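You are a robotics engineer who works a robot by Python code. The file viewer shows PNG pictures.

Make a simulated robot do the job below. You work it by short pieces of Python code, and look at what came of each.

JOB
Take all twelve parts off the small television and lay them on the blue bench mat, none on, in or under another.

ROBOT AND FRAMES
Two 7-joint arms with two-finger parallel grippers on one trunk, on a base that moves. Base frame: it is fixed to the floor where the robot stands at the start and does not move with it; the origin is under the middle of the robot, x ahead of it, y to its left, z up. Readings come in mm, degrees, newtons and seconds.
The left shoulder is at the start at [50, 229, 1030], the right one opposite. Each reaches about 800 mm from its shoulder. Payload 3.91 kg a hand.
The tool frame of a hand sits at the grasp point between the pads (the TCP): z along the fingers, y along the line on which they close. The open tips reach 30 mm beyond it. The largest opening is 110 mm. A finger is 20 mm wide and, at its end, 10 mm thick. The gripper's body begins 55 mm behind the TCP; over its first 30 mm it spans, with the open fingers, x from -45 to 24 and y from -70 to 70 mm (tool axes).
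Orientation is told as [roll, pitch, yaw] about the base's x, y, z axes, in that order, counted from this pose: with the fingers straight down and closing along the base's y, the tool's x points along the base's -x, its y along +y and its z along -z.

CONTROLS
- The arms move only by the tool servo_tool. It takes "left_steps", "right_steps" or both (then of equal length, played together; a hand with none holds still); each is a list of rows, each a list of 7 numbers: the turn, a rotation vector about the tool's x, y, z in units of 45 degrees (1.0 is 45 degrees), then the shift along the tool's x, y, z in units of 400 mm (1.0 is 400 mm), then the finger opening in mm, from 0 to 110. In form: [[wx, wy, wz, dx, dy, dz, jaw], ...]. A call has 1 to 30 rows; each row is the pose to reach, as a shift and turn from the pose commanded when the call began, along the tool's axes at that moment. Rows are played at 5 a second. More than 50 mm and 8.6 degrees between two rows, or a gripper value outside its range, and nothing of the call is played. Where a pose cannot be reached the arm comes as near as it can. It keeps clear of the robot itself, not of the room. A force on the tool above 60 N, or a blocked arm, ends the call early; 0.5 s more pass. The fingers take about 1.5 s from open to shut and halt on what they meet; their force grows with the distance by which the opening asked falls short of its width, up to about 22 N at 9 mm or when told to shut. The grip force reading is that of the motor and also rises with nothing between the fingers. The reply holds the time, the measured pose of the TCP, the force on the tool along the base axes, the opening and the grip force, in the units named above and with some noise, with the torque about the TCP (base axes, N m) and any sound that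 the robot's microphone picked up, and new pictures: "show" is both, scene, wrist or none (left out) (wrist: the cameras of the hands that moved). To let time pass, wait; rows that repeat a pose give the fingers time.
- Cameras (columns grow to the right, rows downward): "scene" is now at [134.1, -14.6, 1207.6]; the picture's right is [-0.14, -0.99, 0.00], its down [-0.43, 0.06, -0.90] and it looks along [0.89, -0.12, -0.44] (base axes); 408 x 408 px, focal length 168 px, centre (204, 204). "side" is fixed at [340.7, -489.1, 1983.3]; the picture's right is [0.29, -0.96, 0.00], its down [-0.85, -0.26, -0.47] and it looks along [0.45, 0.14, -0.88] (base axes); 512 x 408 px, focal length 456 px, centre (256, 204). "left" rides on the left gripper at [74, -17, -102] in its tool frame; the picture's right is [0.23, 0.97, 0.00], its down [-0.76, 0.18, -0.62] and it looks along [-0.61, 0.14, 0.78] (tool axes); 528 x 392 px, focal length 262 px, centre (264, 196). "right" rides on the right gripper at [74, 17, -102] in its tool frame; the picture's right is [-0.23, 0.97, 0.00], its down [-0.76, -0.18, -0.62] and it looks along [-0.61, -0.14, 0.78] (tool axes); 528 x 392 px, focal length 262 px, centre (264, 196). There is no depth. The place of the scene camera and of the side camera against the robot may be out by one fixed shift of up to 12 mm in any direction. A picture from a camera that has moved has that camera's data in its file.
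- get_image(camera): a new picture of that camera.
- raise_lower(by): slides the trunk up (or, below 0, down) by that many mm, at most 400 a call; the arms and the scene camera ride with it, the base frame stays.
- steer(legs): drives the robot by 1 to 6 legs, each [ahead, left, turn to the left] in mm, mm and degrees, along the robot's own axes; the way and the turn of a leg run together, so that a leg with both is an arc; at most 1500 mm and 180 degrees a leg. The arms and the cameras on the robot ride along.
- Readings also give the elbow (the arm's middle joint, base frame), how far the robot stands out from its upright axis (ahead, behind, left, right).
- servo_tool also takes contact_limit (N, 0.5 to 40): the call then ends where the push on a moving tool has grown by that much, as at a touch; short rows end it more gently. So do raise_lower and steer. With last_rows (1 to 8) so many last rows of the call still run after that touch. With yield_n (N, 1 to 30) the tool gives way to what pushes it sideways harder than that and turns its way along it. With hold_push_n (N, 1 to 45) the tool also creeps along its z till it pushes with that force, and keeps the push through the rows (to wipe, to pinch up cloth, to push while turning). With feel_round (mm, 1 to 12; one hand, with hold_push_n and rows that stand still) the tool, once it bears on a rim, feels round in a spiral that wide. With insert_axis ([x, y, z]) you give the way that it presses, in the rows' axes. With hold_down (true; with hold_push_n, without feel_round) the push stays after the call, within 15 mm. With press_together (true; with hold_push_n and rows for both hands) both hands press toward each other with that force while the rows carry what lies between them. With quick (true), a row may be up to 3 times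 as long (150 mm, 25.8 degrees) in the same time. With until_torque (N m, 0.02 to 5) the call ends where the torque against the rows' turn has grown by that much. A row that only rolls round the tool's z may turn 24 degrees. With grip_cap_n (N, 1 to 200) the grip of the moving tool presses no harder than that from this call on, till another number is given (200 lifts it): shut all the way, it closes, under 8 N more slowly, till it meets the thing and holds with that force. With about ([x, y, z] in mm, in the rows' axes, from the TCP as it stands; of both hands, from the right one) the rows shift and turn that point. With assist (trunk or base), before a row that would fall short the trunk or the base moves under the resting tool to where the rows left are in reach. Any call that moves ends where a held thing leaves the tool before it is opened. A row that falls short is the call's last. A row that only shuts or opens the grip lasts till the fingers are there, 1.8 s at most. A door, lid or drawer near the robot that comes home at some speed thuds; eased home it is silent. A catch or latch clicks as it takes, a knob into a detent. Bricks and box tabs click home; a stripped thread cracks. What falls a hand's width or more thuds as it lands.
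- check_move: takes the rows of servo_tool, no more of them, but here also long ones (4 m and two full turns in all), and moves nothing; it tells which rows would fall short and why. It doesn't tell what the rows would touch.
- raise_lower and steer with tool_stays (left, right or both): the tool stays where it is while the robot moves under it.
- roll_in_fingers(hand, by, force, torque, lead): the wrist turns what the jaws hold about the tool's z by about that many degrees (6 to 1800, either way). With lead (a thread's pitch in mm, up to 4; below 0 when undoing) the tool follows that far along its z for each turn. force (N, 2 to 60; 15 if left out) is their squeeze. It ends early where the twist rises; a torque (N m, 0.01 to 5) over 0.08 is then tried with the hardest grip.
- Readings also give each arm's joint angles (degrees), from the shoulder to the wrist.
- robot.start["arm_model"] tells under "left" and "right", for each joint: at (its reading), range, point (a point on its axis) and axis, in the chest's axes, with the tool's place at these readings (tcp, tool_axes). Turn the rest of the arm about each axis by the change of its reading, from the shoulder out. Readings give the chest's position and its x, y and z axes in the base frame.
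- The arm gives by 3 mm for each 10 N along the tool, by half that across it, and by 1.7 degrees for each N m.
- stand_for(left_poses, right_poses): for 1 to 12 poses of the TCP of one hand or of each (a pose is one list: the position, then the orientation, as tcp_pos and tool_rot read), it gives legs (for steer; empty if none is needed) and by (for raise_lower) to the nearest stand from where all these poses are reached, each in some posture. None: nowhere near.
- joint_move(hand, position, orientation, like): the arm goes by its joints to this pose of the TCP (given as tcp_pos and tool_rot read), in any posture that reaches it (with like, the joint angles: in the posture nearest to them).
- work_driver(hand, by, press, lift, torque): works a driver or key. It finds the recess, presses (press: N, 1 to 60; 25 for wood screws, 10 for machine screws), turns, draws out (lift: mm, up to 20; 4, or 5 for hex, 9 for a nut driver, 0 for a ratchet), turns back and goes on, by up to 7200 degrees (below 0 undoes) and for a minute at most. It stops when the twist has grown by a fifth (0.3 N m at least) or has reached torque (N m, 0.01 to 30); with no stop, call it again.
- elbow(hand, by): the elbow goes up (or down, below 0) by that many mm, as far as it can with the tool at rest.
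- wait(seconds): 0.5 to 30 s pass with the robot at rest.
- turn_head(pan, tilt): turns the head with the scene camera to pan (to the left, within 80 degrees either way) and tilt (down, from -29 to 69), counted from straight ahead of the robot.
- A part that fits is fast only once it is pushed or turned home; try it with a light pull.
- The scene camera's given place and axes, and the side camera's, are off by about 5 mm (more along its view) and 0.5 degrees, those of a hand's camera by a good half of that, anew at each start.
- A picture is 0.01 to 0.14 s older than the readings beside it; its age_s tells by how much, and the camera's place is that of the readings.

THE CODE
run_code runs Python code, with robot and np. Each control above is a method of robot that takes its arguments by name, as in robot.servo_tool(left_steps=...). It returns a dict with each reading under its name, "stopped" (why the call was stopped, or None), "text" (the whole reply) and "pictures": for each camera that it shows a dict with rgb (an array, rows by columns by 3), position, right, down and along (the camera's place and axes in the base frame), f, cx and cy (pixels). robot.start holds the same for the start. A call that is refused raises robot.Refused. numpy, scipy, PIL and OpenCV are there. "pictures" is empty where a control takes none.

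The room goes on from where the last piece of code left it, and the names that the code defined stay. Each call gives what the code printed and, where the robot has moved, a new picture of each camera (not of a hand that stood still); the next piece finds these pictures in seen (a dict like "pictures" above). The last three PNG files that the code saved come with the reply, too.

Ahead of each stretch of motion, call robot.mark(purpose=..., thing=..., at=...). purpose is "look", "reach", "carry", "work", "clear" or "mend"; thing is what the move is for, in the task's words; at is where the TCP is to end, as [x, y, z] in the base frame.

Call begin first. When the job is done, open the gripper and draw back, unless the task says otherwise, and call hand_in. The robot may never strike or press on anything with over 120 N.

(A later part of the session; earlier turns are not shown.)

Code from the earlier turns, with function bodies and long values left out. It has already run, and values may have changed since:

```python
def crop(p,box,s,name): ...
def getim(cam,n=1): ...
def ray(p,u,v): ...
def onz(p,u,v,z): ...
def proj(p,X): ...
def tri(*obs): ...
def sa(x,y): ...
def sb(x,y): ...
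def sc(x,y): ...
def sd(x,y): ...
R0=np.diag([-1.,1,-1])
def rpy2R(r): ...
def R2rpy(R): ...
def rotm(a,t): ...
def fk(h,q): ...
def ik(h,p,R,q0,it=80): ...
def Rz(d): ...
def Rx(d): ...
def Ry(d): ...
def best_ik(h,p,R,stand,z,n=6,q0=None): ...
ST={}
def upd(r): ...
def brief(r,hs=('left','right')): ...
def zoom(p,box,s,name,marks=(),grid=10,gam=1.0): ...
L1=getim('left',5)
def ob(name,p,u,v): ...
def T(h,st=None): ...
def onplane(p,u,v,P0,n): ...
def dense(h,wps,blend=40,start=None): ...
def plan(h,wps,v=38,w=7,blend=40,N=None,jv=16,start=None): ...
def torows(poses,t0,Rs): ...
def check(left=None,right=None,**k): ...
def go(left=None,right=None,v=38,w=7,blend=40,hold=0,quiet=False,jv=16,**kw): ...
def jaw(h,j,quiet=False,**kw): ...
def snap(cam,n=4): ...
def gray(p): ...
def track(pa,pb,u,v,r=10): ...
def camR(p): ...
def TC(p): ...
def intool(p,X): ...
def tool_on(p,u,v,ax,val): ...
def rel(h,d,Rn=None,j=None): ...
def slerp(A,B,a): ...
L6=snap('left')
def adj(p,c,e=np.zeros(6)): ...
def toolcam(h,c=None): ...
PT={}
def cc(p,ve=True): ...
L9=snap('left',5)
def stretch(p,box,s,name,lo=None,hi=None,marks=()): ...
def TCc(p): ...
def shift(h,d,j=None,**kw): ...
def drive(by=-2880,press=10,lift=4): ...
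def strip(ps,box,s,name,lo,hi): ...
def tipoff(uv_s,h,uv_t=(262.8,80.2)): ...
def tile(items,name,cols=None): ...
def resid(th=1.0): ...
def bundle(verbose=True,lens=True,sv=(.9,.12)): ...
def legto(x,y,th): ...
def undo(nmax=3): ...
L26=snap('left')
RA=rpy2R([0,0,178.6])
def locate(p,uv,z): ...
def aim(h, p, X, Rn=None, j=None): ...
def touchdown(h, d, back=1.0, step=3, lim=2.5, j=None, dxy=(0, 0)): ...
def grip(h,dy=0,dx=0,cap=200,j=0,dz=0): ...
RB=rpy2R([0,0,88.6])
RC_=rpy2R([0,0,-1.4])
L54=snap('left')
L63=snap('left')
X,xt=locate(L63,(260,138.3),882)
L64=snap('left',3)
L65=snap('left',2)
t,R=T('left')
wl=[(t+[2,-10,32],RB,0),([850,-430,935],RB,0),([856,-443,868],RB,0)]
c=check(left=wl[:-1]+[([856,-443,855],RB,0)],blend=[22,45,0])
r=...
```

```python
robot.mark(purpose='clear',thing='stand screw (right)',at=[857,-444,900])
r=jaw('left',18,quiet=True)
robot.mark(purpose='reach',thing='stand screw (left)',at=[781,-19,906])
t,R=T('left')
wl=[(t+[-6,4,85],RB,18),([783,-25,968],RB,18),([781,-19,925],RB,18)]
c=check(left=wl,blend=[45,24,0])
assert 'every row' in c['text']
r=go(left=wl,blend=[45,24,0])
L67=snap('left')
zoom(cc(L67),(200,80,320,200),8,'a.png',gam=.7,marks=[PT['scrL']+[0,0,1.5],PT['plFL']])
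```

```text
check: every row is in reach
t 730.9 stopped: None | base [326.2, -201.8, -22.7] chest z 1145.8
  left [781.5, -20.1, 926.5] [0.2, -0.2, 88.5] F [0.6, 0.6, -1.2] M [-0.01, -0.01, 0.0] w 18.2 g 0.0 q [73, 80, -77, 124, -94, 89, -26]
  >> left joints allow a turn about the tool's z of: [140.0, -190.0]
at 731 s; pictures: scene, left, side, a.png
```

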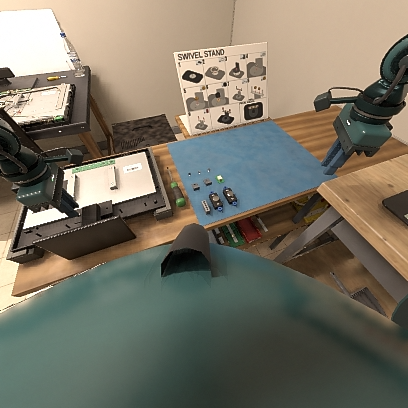

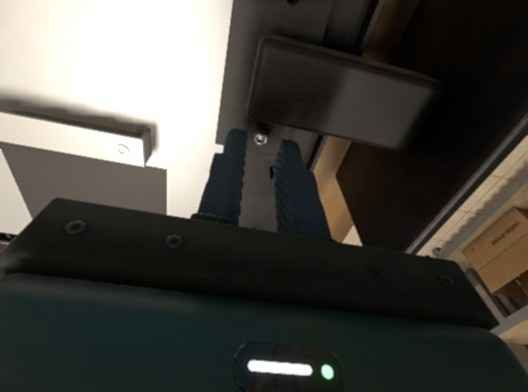

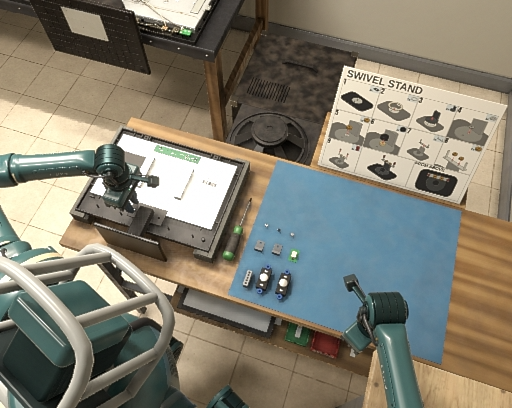

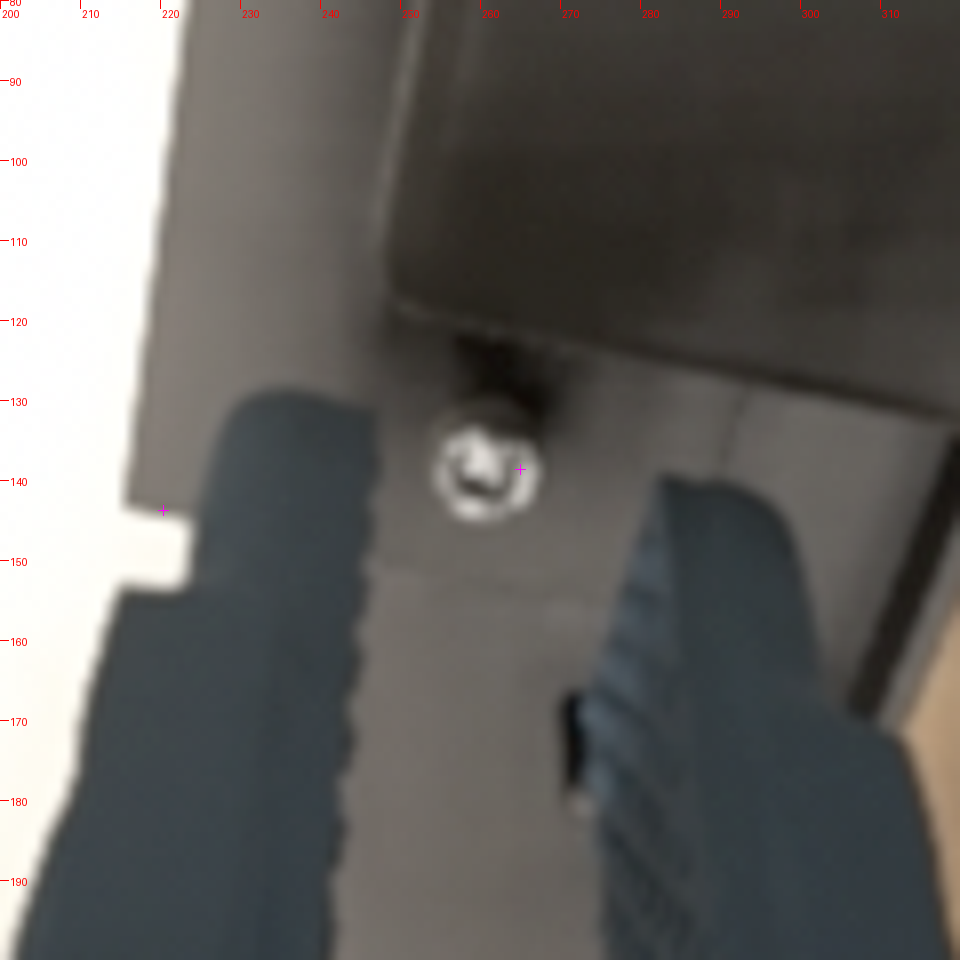

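```python
X,xt=locate(L67,(261,139),882);print(X,xt,TC(L67)[0])
r=touchdown('left',20,back=0,dxy=(xt[0]*.7,xt[1]*.7),step=4)
tch=bool(r['stopped'])
L68=snap('left',2);print(TC(L68)[0])
r=grip('left',dz=-0.8 if tch else 0,cap=12)
robot.mark(purpose='carry',thing='stand screw (left)',at=[755,-368,856])
r=go(left=[rel('left',[0,0,-14])],v=4,contact_limit=7)
L69=snap('left',2);tile([(L68,(210,100,320,210),5,.7),(L69,(210,100,320,210),5,.7)],'a.png')
assert not r['stopped'] and 6<r['left_grip_width']<10
t,R=T('left')
wl=[(t+[0,0,42],RB,0),([757,-360,950],RB,0),([755,-368,864],RB,0)]
r=go(left=wl,blend=[18,45,0],quiet=True)
r=touchdown('left',12,back=0)
L70=snap('left',2);zoom(cc(L70),(150,20,400,230),4,'b.png',gam=.7)
```

```text
[783.28 -18.18 882.  ] [-1.01  0.12 46.26] [783.63 -19.36 928.26]
t 732.4 stopped: None | base [326.2, -201.8, -22.7] chest z 1145.8
  left [783.0, -19.0, 906.1] [0.2, -0.3, 88.5] F [0.9, 0.5, -0.8] M [0.0, 0.04, -0.01] w 18.2 g 0.1 q [71, 80, -79, 123, -97, 86, -26]
  >> left joints allow a turn about the tool's z of: [140.0, -190.0]
[784.25 -18.01 906.72]
t 733.3 stopped: None | base [326.2, -201.8, -22.7] chest z 1145.8
  left [783.5, -19.0, 907.9] [0.0, -0.1, 88.3] F [-1.8, 0.6, -0.3] M [0.01, 0.08, -0.02] w 8.3 g 14.2 q [70, 80, -79, 123, -97, 85, -26]
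  >> left joints allow a turn about the tool's z of: [140.0, -190.0]
t 734.8 stopped: None | base [326.2, -201.8, -22.7] chest z 1145.8
  left [781.5, -17.5, 920.6] [-0.1, 0.0, 88.3] F [0.9, -0.5, 0.0] M [-0.02, 0.0, 0.0] w 8.0 g 14.3 q [72, 81, -77, 124, -96, 87, -26]
  >> left joints allow a turn about the tool's z of: [140.0, -190.0]
t 739.4 stopped: stopped in row 4 (left hand): the force on the tool changed by as much as was asked; the commanded pose now lies on the row's line, as far along as the tool got | base [326.2, -201.8, -22.7] chest z 1143.2
  left [756.5, -369.9, 858.7] [0.3, -0.1, 88.9] F [0.1, -0.1, -0.3] M [0.01, 0.02, 0.03] w 8.0 g 14.1 q [74, 14, -86, 85, -105, 88, 2]
  >> left joints allow a turn about the tool's z of: [170.0, -190.0]
  >> stopped in row 4 (left hand): the force on the tool changed by as much as was asked; the commanded pose now lies on the row's line, as far along as the tool got
at 739 s; pictures: scene, left, side, a.png, b.png
```

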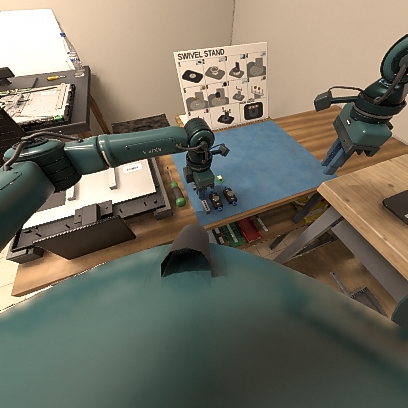

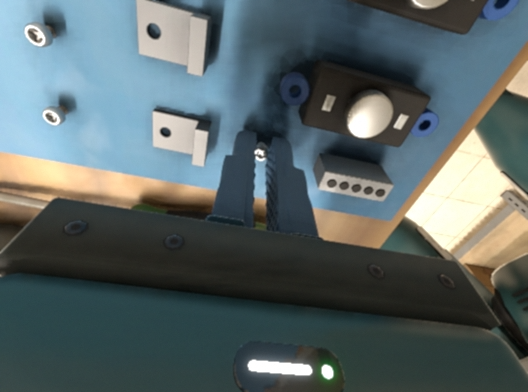

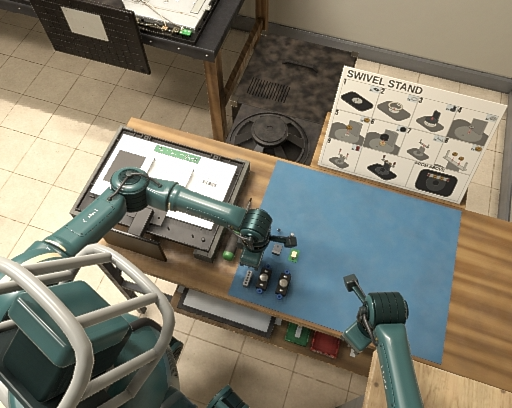

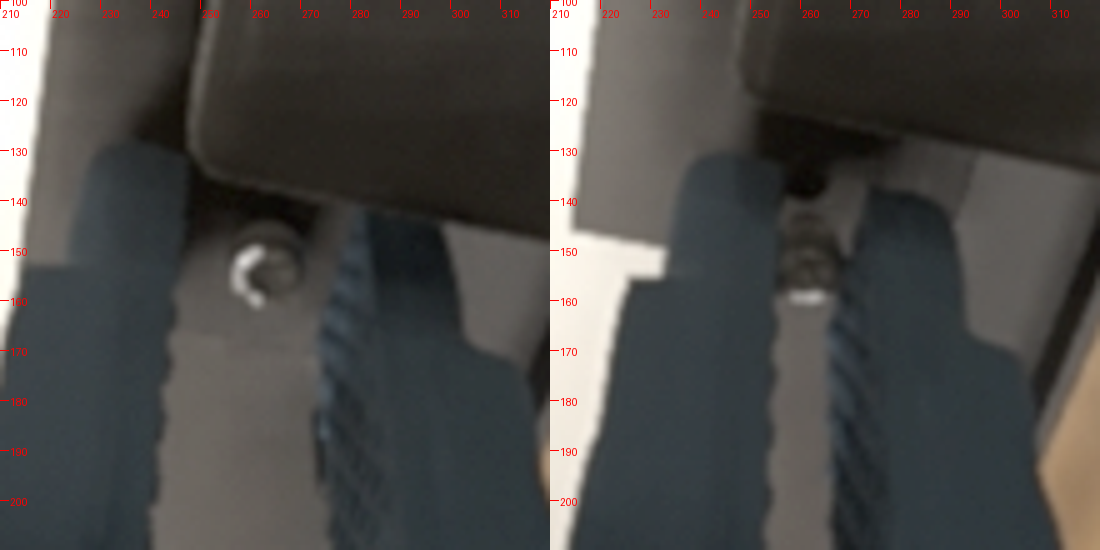

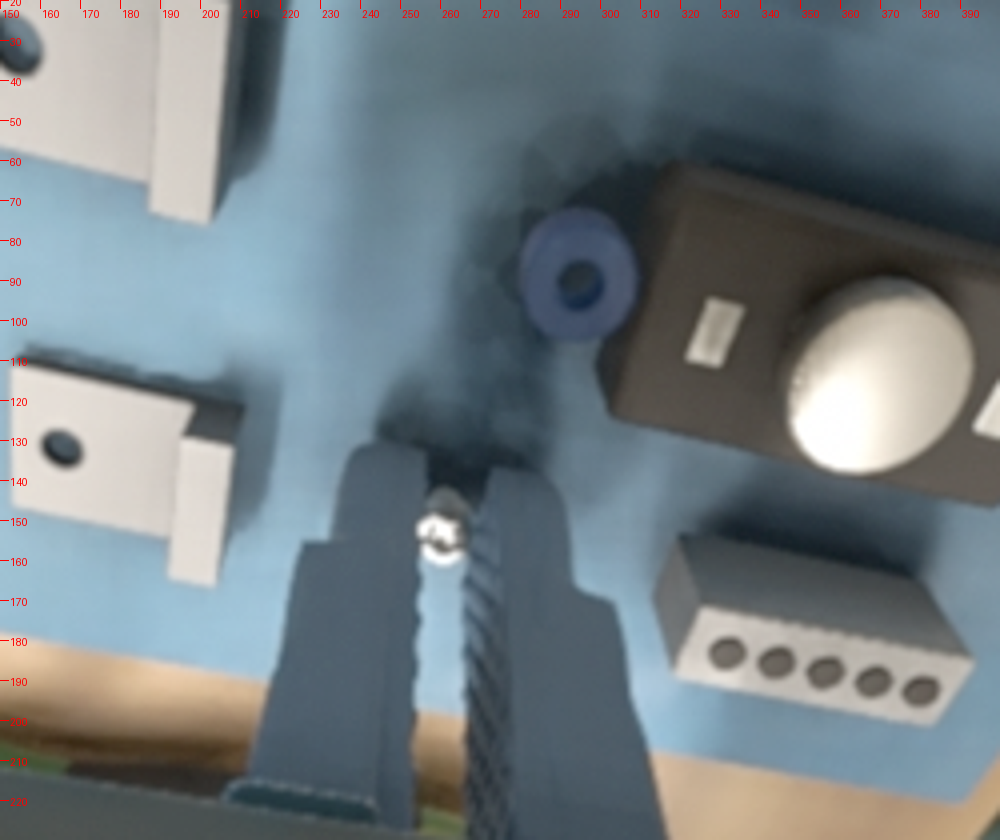

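```python
robot.mark(purpose='clear',thing='stand screw (left)',at=[840,-200,1010])
r=jaw('left',18,quiet=True)
t,R=T('left')
r=go(left=[(t+[0,0,80],RB,18),([838,-205,1010],rpy2R([0,0,148]),34)],blend=45)
b=np.array([326.2,-201.8,0])
for uv,z in [((170,37),60),((143,90),120),((120,18),100)]:
    X=onz(cc(L26),*uv,z);d=Rz(22.7)@(X-b);print(X,d,np.hypot(d[0],d[1]))
st=(335,-135,8)
print('stand grasp',best_ik('right',[722,-54,898],rpy2R([0,0,-1.4]),st,1143,q0=[90,20,-100,100,-85,80,-110]))
Rs=Rz(-90)@Ry(23.5)@R0
print('stand place',best_ik('right',[975,-405,885],Rs,st,1143,q0=[90,20,-100,50,-85,70,-60]))
for yaw in (0,180):
  for st,c in (((335,-135,8),(898,-57,903)),((337,-385,-8),(782,-685,868))):
    c=np.array(c)
    print(yaw,st,best_ik('left',c+[0,66,0],Rx(-15)@rpy2R([0,0,yaw]),st,1143,q0=[85,30,-90,70,-90,75,-120+yaw]),best_ik('right',c-[0,66,0],Rx(15)@rpy2R([0,0,yaw]),st,1143,q0=[85,30,-90,70,-90,75,-120+yaw]))
```

```text
t 743.2 stopped: None | base [326.2, -201.8, -22.7] chest z 1148.3
  left [837.0, -204.7, 1008.9] [0.2, 0.1, 148.0] F [0.2, -0.1, 0.0] M [-0.01, 0.01, -0.02] w 33.1 g 0.0 q [86, 42, -75, 99, -91, 102, 46]
  >> left joints allow a turn about the tool's z of: [210.0, -120.0]
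[ 386.1  -340.64   60.  ] [ 108.83 -104.97   60.  ] 151.20479159680997
[ 225.29 -491.49  120.  ] [  18.7  -306.19  120.  ] 306.76202788684054
[ 248.5 -252.1  100. ] [-52.27 -76.39 100.  ] 92.56521247234357
stand grasp (34, array([ 89.,  11., -99.,  98., -92.,  81., -84.]))
stand place (41, array([  87.,   42., -104.,   45.,  -56.,   74.,  -86.]))
0 (335, -135, 8) (25, array([  78.,   16.,  -78.,   59.,  -92.,   83., -147.])) (41, array([  83.,   23.,  -89.,   72.,  -87.,   74., -124.]))
0 (337, -385, -8) (12, array([  78.,  -11.,  -91.,   59.,  -97.,   70., -103.])) (11, array([  64.,   55.,  -69.,   86.,  -90.,   83., -161.]))
180 (335, -135, 8) (39, array([  90.,   16., -103.,   59.,  -70.,   71.,   31.])) (45, array([ 87.,  22., -96.,  72., -82.,  70.,  55.]))
180 (337, -385, -8) (12, array([ 79., -11., -93.,  59., -95.,  69.,  77.])) (44, array([  86.,   57., -100.,   86.,  -77.,   71.,   18.]))
at 743 s; pictures: scene, left, side
```

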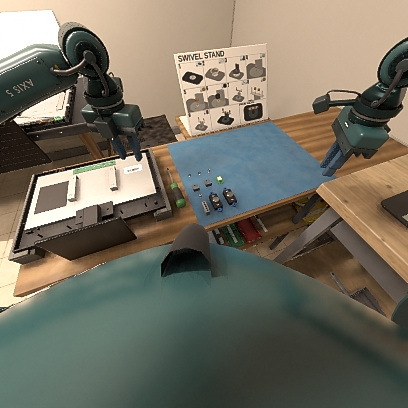

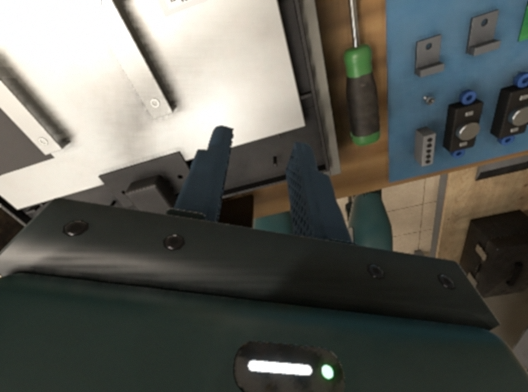

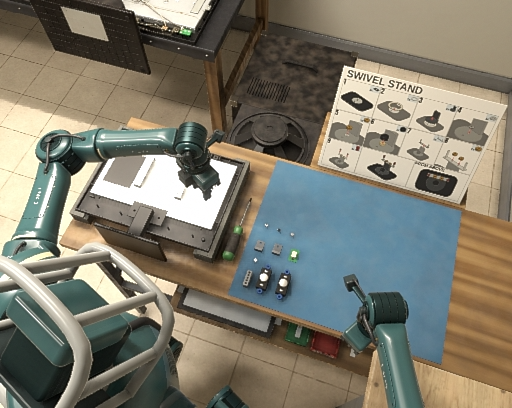

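```python
R71=snap('right',3)
zoom(L26,(0,0,230,230),4,'a.png',gam=.8)
zoom(R71,(0,0,330,260),3.2,'b.png',gam=.8)
zoom(L54,(340,60,528,330),4,'c.png',gam=.7)
```

```text
at 743 s; pictures: a.png, b.png, c.png
```

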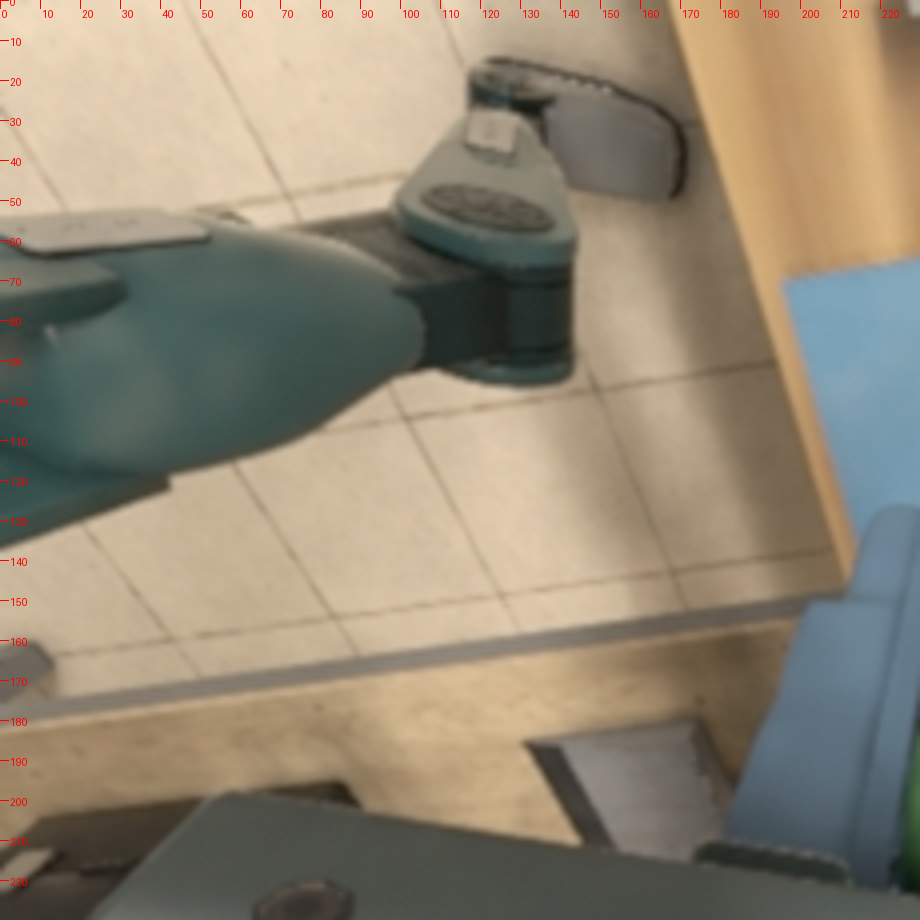

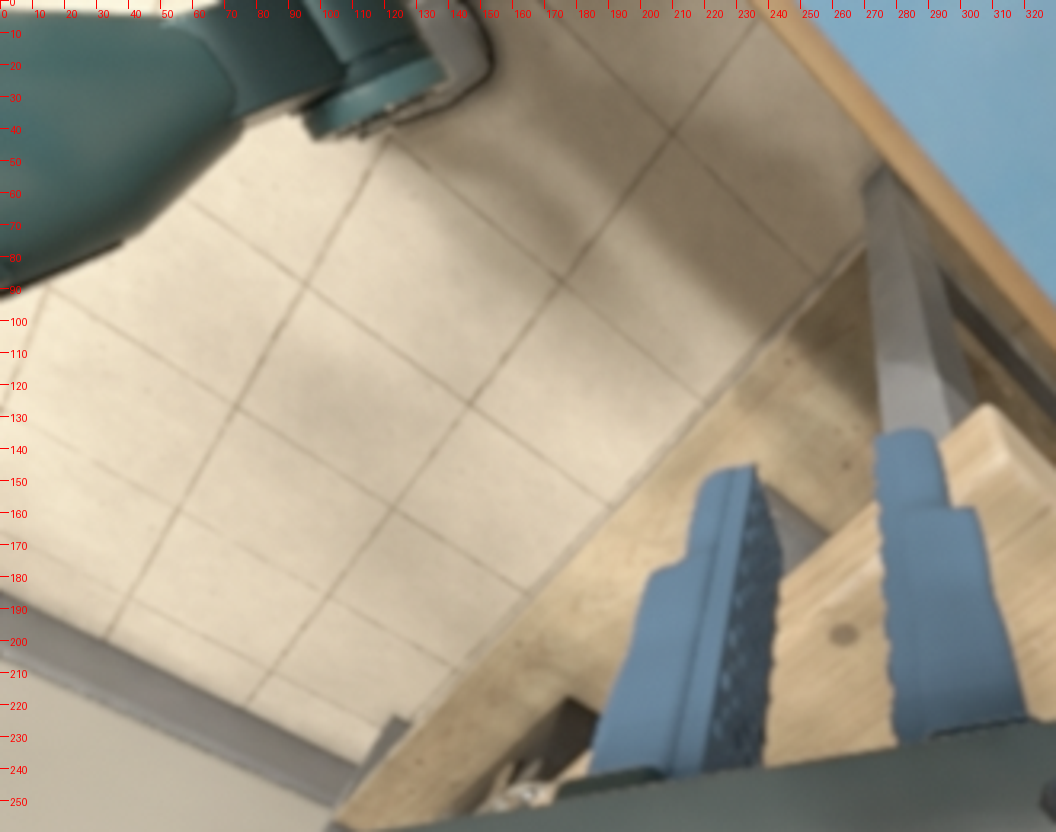

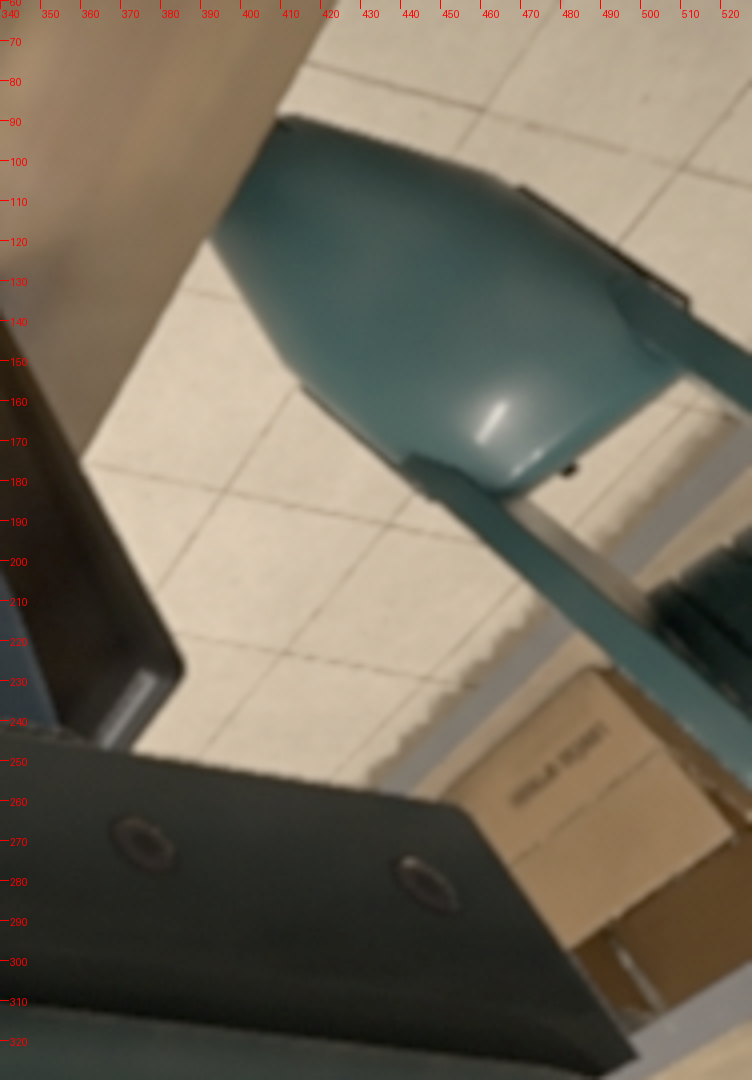

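```python
b=np.array(ST['robot x, y, heading'])
def sf(**kw):
    r=robot.stand_for(**kw)
    if r['legs'] is None: return None
    x,y,th=ST['robot x, y, heading']
    for l in r['legs']:
        d=Rz(th)@[l[0],l[1],0];x+=d[0];y+=d[1];th+=l[2]
    return np.round([x,y,th,r['by']])
for X in [(900,-100),(950,-150),(1000,-200),(1020,-300),(1030,-400),(1000,-500),(1020,-600),(980,-700),(900,-800),(1040,-100)]:
    print(X,'R',sf(right_poses=[[*X,900,0,0,-60]]),'L',sf(left_poses=[[*X,900,0,0,90]]))
print(sf(left_poses=[[898,9,903,-15,0,0]],right_poses=[[898,-123,903,15,0,0]]))
print(sf(left_poses=[[782,-619,868,-15,0,0]],right_poses=[[782,-751,868,15,0,0]]))
```

```text
(900, -100) R [ 326. -202.   37.    0.] L [ 326. -202.  -23.    0.]
(950, -150) R [ 326. -202.   37.    0.] L [ 326. -202.  -38.    0.]
(1000, -200) R [ 326. -202.   67.    0.] L [ 326. -202.  -53.    0.]
(1020, -300) R [ 326. -202.   67.    0.] L [ 326. -202.  -83.    0.]
(1030, -400) R [ 326. -202.   67.    0.] L [ 326. -202.  -83.    0.]
(1000, -500) R [ 326. -202.   37.    0.] L [ 309. -438.  -53.    0.]
(1020, -600) R [ 309. -438.   67.    0.] L [ 309. -438.  -83.    0.]
(980, -700) R [ 309. -438.   37.    0.] L [ 309. -438.  -83.    0.]
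(900, -800) R [ 309. -438.   37.    0.] L [ 309. -438.  -83.    0.]
(1040, -100) R [ 326. -202.   67.    0.] L [ 326. -202.  -53.    0.]
[344.  35.  -8.   0.]
[ 309. -438.  -23. -100.]
at 743 s; pictures: scene, side
```

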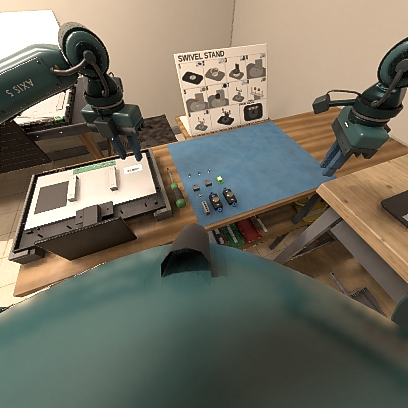

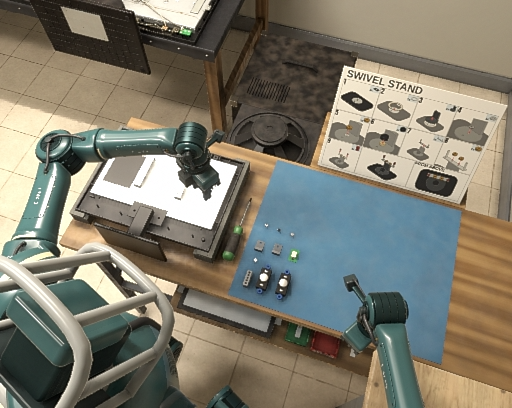

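```python
robot.mark(purpose='reach',thing='stand',at=[724,-54,900])
r=upd(robot.steer(legs=[legto(335,-135,8)]));brief(r)
L72=snap('left');R72=snap('right')
RD=rpy2R([0,0,-1.4])
t,R=T('right');tl,Rl=T('left')
wr=[([735,-75,1015],RD,56),([724,-53.5,975],RD,56)]
wl=[([850,175,1015],Rx(-8)@RA,36)]
c=check(left=wl,right=wr,blend=30)
```

```text
t 745.2 stopped: None | base [335.1, -135.3, 7.8] chest z 1148.9
  left [778.5, 117.7, 1008.6] [0.2, 0.1, 178.2] F [-0.3, -0.3, 0.0] M [0.02, -0.04, 0.01] w 33.1 g 0.1 q [86, 42, -75, 99, -91, 102, 46]
  right [798.7, -384.3, 1009.7] [-0.1, -0.4, -93.6] F [-0.1, 0.2, -0.8] M [-0.04, -0.04, 0.01] w 19.8 g 0.0 q [125, 61, -124, 109, -76, 83, -37]
check: every row is in reach
at 745 s; pictures: scene, right, left, side
```

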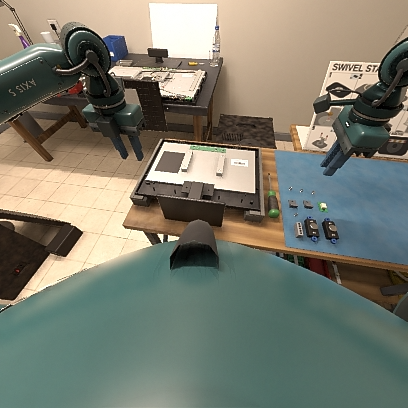

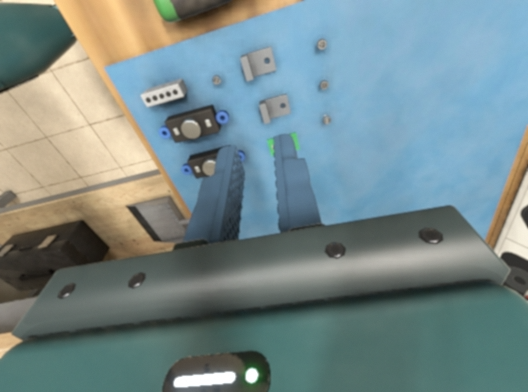

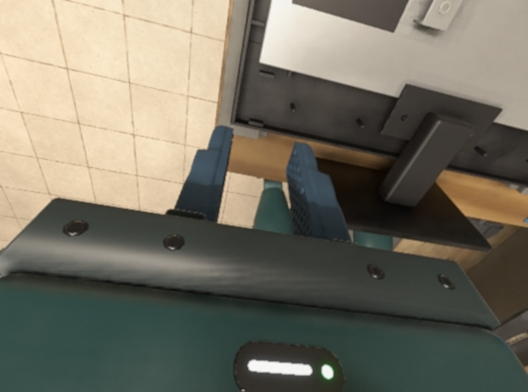

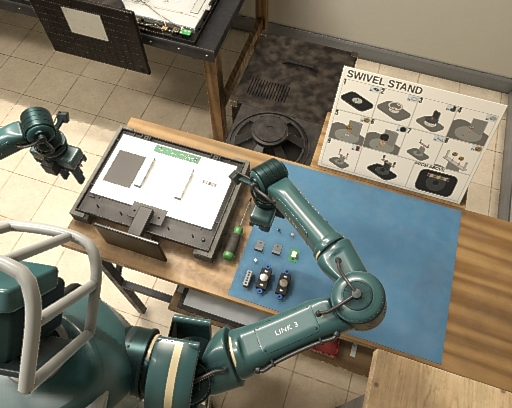

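```python
c=check(right=wr+[([724,-53.5,898],RD,56)],blend=30)
if 'every row' in c['text']: r=go(right=wr,blend=30)
else: r=go(left=wl,right=wr,blend=30)
R73=snap('right');L73=snap('left')
zoom(cc(R73),(90,0,430,230),3.5,'a.png',gam=.7,marks=[PT[k] for k in('neckFR','plFR','plFL','plNR')])
zoom(cc(L73),(310,60,528,270),5,'b.png',gam=.7,marks=[PT[k] for k in('neckFR','plFR','plFL','plNR')])
```

```text
check: every row is in reach
t 749.1 stopped: None | base [335.1, -135.1, 7.8] chest z 1147.9
  right [724.5, -53.0, 975.8] [0.0, 0.1, -1.7] F [-0.5, -0.3, -0.7] M [0.0, 0.01, -0.01] w 56.3 g 0.1 q [108, 9, -106, 97, -74, 75, -87]
  >> right joints allow a turn about the tool's z of: [290.0, -80.0]
at 749 s; pictures: scene, right, side, a.png, b.png
```

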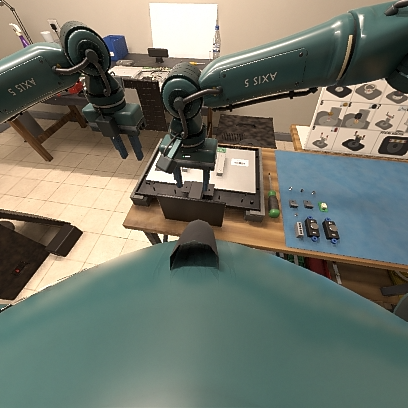

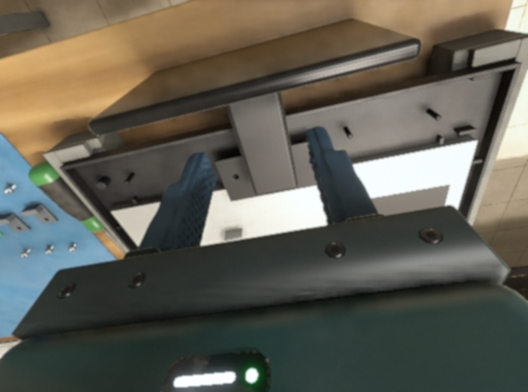

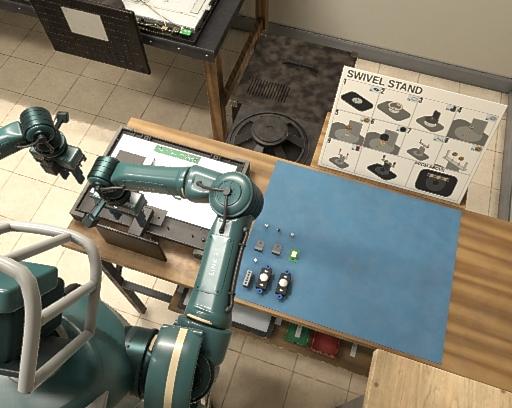

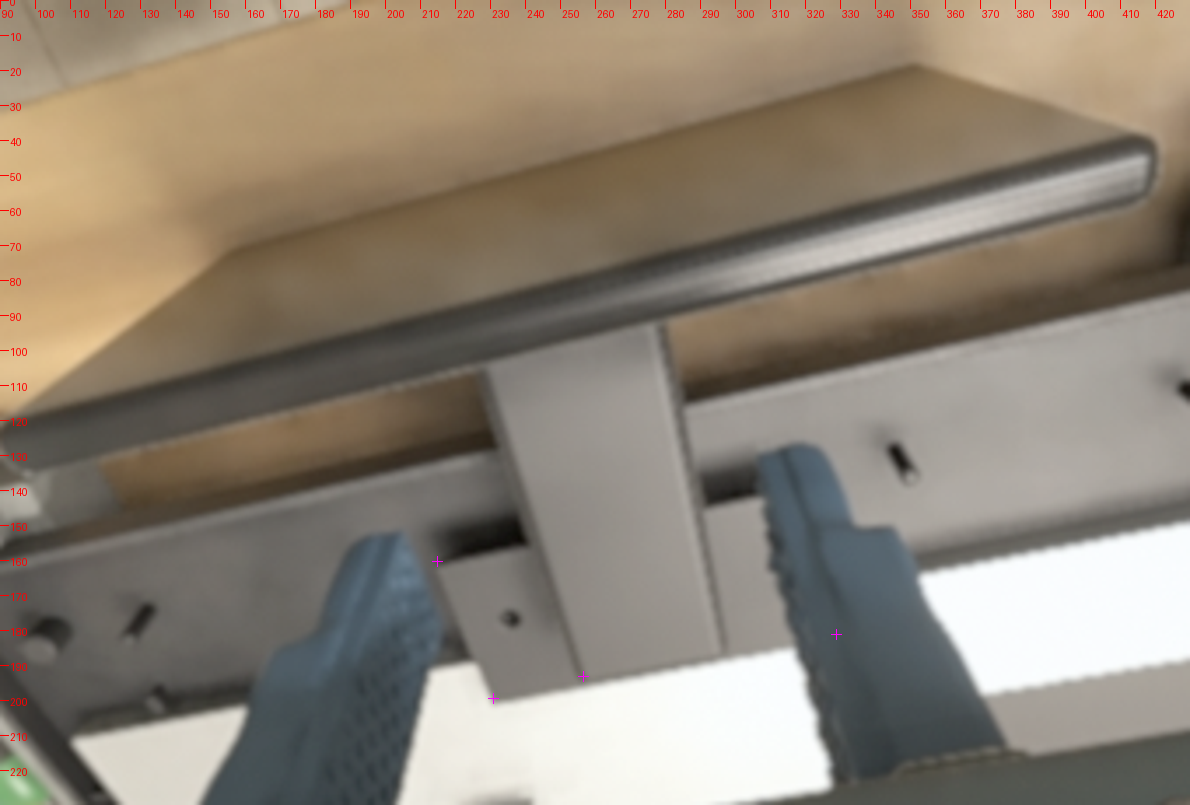

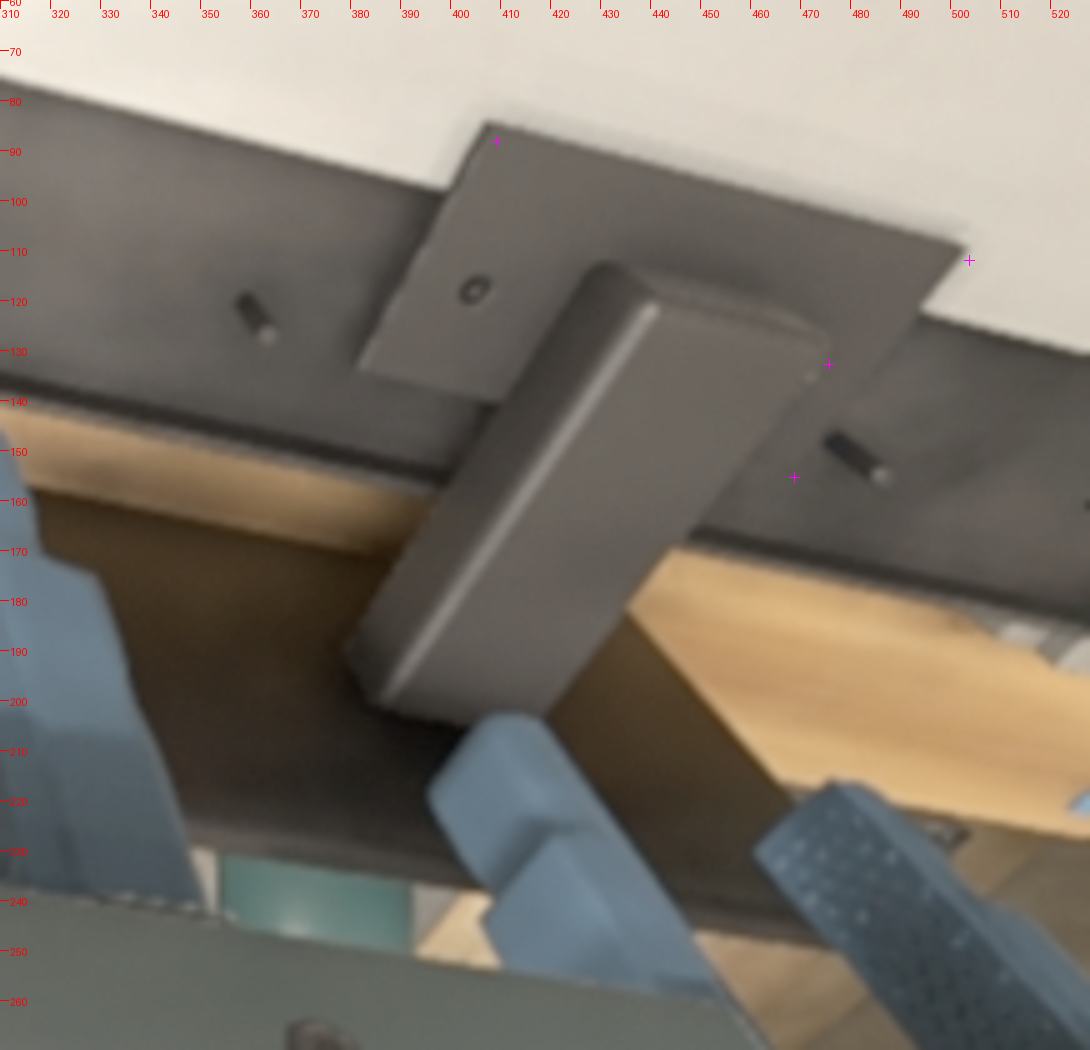

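```python
print('top L',tri((cc(R73),420,48),(cc(L1),315,63.5)),tri((cc(R73),420,48),(cc(L9),457,16)))
print('top R',tri((cc(R73),88.5,128),(cc(L1),129,8.5)),tri((cc(R73),88.5,128),(cc(L6),279,11)))
print('bot L',tri((cc(R73),351,18.5),(cc(L1),301,40)),onz(cc(R73),351,18.5,820),onz(cc(R73),156,71.5,820))
print('neck',[locate(R73,uv,896.5) for uv in [(228.5,107),(280,94),(256.5,193.5),(296.5,186)]])
print('neck foot end',onz(cc(L73),387,200,896.5),onplane(cc(L73),379,190,np.array([0,-35.5,0]),np.array([0,1,0])))
print('rim',locate(R73,(300,113),871),TC(R73)[0])
```

```text
top L (array([691.41,  34.78, 943.57]), [0.7, 0.7]) (array([691.42,  33.35, 945.26]), [0.3, 0.3])
top R (array([ 686.99, -138.46,  945.14]), [0.6, 0.6]) (array([ 687.53, -140.92,  942.07]), [0.4, 0.4])
bot L (array([687.53,  32.6 , 830.46]), [0.4, 0.4]) [689.36  35.11 820.  ] [ 685.11 -141.42  820.  ]
neck [(array([709.86, -70.97, 896.5 ]), array([ 14.71, -18.95,  81.39])), (array([710.37, -33.73, 896.5 ]), array([15.23, 18.3 , 81.36])), (array([789.35, -72.69, 896.5 ]), array([-64.79, -18.49,  81.34])), (array([790.29, -36.75, 896.5 ]), array([-64.75,  17.46,  81.31]))]
neck foot end [702.21 -32.35 896.5 ] [696.72 -35.5  870.89]
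rim (array([737.17, -21.62, 871.  ]), array([-11.25,  31.15, 106.84])) [725.14 -52.38 977.86]
at 749 s; pictures: none, as the robot has not moved
```

```python
t,R=T('right')
r=go(right=[(t+[-3,-0.3,-45],RD,52)],v=22,quiet=True)
r=touchdown('right',30.5,back=0,step=5,lim=3)
R74=snap('right',2);print(TC(R74)[0])
r=grip('right',cap=200)
r0=upd(robot.wait(seconds=0.5));F0=np.array(r0['right_contact_force']);M0=np.array(r0['right_moment'])
robot.mark(purpose='carry',thing='stand',at=[980,-420,882])
r=go(right=[rel('right',[0,0,-20])],v=4,contact_limit=15)
R75=snap('right',2);L75=snap('left',2)
tile([(R74,(90,0,430,230),2,.7),(R75,(90,0,430,230),2,.7)],'a.png');zoom(L75,(310,60,528,270),4,'b.png',gam=.7)
```

```text
t 752.2 stopped: None | base [335.1, -135.1, 7.8] chest z 1150.9
  right [720.3, -53.4, 899.8] [0.0, -0.3, -1.1] F [0.4, 0.0, 0.2] M [0.01, 0.01, -0.04] w 52.1 g 0.1 q [101, 7, -113, 98, -81, 68, -84]
  >> right joints allow a turn about the tool's z of: [280.0, -80.0]
[721.52 -51.43 901.32]
t 753.0 stopped: None | base [335.1, -135.1, 7.8] chest z 1150.9
  right [719.6, -51.9, 900.6] [0.0, -0.3, -1.1] F [0.1, 0.4, 0.9] M [-0.01, -0.03, 0.05] w 39.9 g 21.9 q [101, 7, -113, 97, -81, 68, -84]
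  >> right joints allow a turn about the tool's z of: [280.0, -80.0]
t 755.5 stopped: None | base [335.1, -135.1, 7.8] chest z 1150.9
  right [719.4, -53.5, 920.4] [0.0, -0.3, -1.1] F [0.5, 0.9, -1.4] M [0.06, -0.02, 0.02] w 39.9 g 22.1 q [103, 7, -111, 98, -80, 69, -84]
  >> right joints allow a turn about the tool's z of: [290.0, -80.0]
at 755 s; pictures: scene, right, side, a.png, b.png
```

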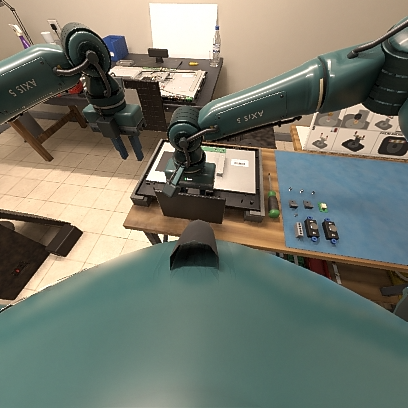

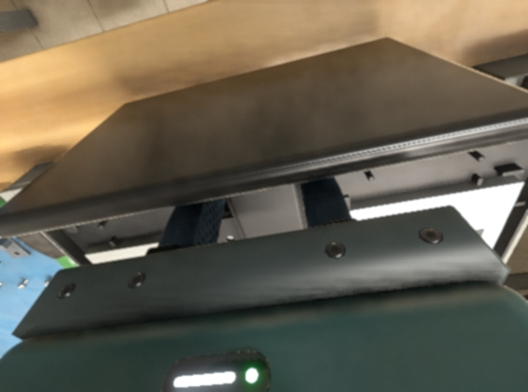

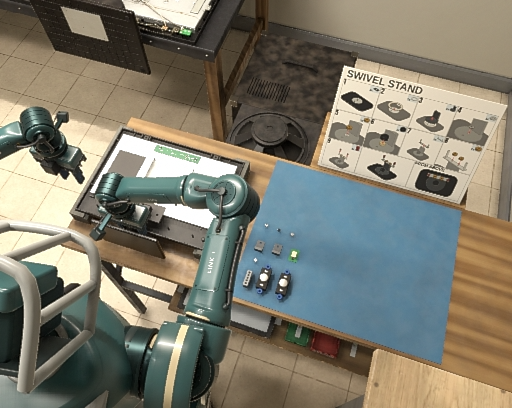

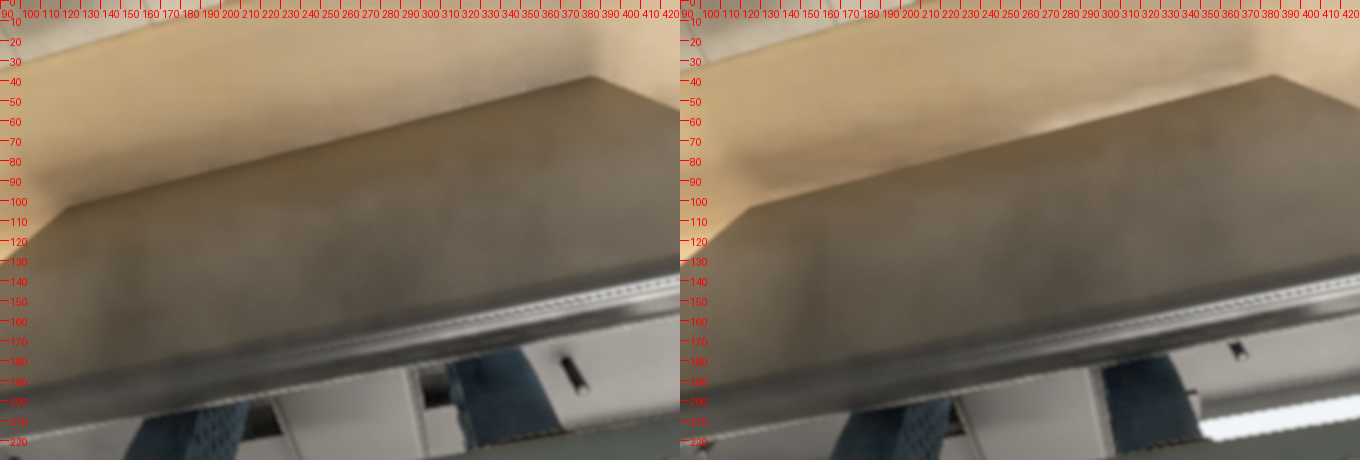

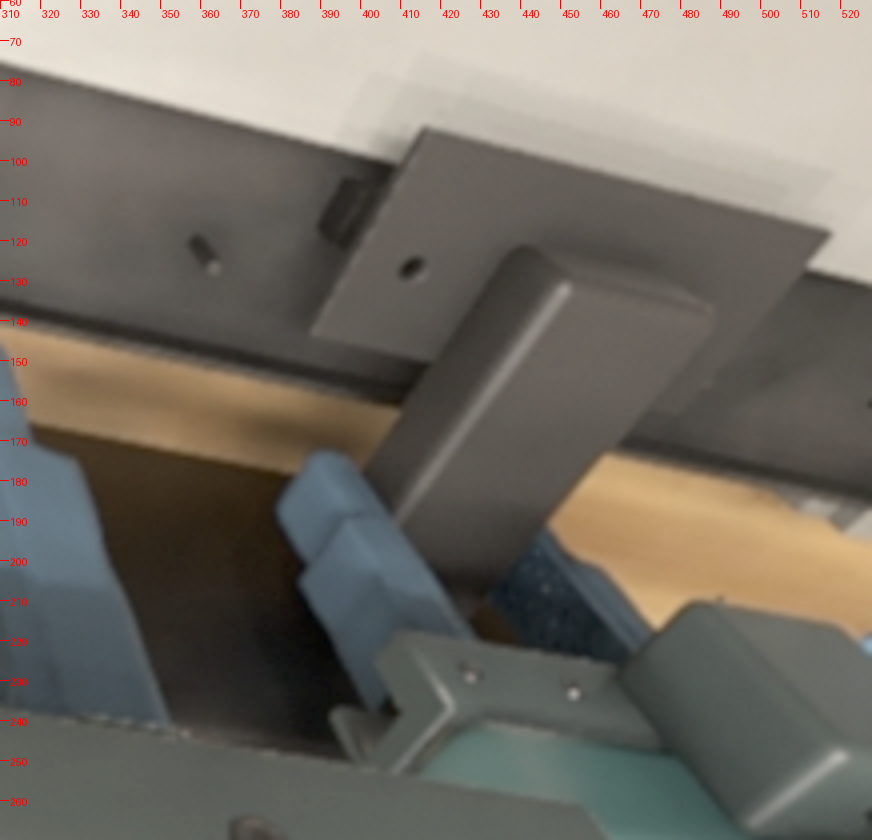

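```python
A,e=tri((cc(R73),351,18.5),(cc(R74),385.2,37.3));B,e2=tri((cc(R73),156,71.5),(cc(R74),123.5,103.3));print(A,e,B,e2)
print(intool(R74,A),intool(R74,B),intool(R74,PT['plFR']))
th=21.5
Rs=Rz(-91.4)@Ry(th)@R0
t,R=T('right')
tg=np.array([980,-420,882.])
wr=[(t+[0,-5,72],R,0),([850,-260,992],Rz(-50)@Ry(8)@R0,0),(tg+[-3,2,75],Rs,0),(tg+[0,0,16],Rs,0)]
pl=plan('right',wr,blend=[35,80,35,0])
pts=np.array([[35,88,76],[35,-88,76],[-86,49,29],[-86,-49,29]])
for p_,R_,j in pl[::2]: print((p_+pts@R_.T).round().ravel())
c=check(right=wr[:-1]+[(tg-[0,0,4],Rs,0)],blend=[35,80,35,0])
```

```text
[687.9   32.51 830.43] [0.0, 0.0] [ 686.02 -142.18  817.48] [0.7, 0.7]
[35.92 83.19 70.63] [ 34.1 -91.5  83.6] [-85.59 -51.49  27.29]
[ 686.   35.  852.  683. -141.  852.  806.   -7.  899.  805. -105.  899.]
[ 693.   25.  907.  685. -150.  906.  812.  -19.  954.  807. -117.  954.]
[ 747.  -23.  919.  699. -193.  916.  854.  -95.  961.  827. -189.  959.]
[ 802.  -77.  921.  716. -230.  918.  892. -172.  957.  844. -257.  956.]
[ 858. -134.  921.  739. -264.  919.  924. -248.  952.  858. -320.  951.]
[ 915. -192.  918.  770. -291.  916.  954. -320.  943.  873. -375.  941.]
[ 972. -251.  913.  808. -314.  909.  982. -385.  928.  891. -420.  926.]
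[1027. -312.  905.  853. -337.  903. 1007. -446.  911.  910. -460.  910.]
[1068. -361.  870.  892. -356.  870. 1026. -490.  869.  928. -487.  869.]
[1069. -362.  840.  894. -357.  840. 1027. -491.  839.  929. -488.  839.]
check: every row is in reach
at 755 s; pictures: scene, side
```

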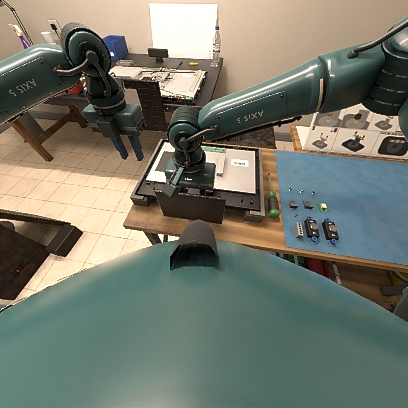

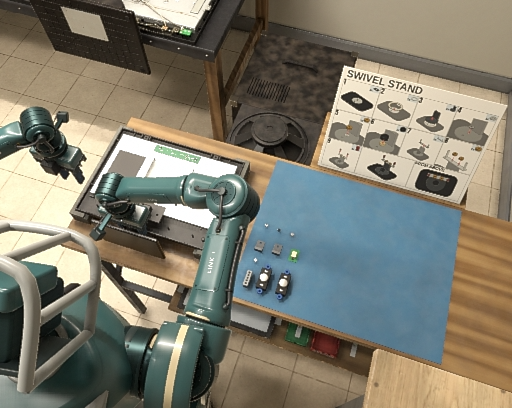

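```python
Rs=Rz(-91.4)@Ry(22)@R0
wr=[(t+[0,-5,75],R,0),([850,-260,996],Rz(-50)@Ry(8)@R0,0),(tg+[-3,2,75],Rs,0),(tg+[0,0,18],Rs,0)]
r=go(right=wr,blend=[35,80,35,0],v=32)
R76=snap('right',3)
r=shift('right',[0,0,-28],0,v=3,contact_limit=3)
r=upd(robot.wait(seconds=0.5));brief(r,('right',))
R77=snap('right',3);S77=snap('side',3);C77=snap('scene',3)
zoom(S77,(220,130,380,280),6,'a.png',gam=.8);zoom(C77,(270,120,400,230),7,'b.png',gam=.7)
```

```text
t 760.0 stopped: None | base [335.1, -135.1, 7.8] chest z 1144.0
  right [982.2, -418.2, 896.1] [-0.3, 22.1, -91.2] F [0.4, 0.5, -3.0] M [-0.03, 0.01, 0.05] w 39.9 g 21.6 q [90, 40, -111, 42, -52, 74, -88]
  >> right joints allow a turn about the tool's z of: [270.0, -80.0]
t 762.0 stopped: stopped in row 8 (right hand): the force on the tool changed by as much as was asked; the commanded pose now lies on the row's line, as far along as the tool got | base [335.1, -135.1, 7.9] chest z 1143.9
  right [982.1, -419.3, 886.6] [0.1, 22.1, -91.2] F [0.4, 0.4, -0.8] M [-0.01, -0.06, 0.0] w 39.9 g 22.0 q [88, 40, -110, 40, -51, 74, -89]
  >> right joints allow a turn about the tool's z of: [270.0, -80.0]
  >> stopped in row 8 (right hand): the force on the tool changed by as much as was asked; the commanded pose now lies on the row's line, as far along as the tool got
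t 762.5 stopped: None | base [335.1, -135.1, 7.9] chest z 1144.0
  right [982.1, -419.4, 886.6] [0.1, 22.2, -91.2] F [0.3, -0.3, -2.2] M [0.01, -0.05, -0.01] w 39.9 g 22.1 q [88, 40, -110, 40, -51, 74, -89]
at 763 s; pictures: scene, right, side, a.png, b.png
```

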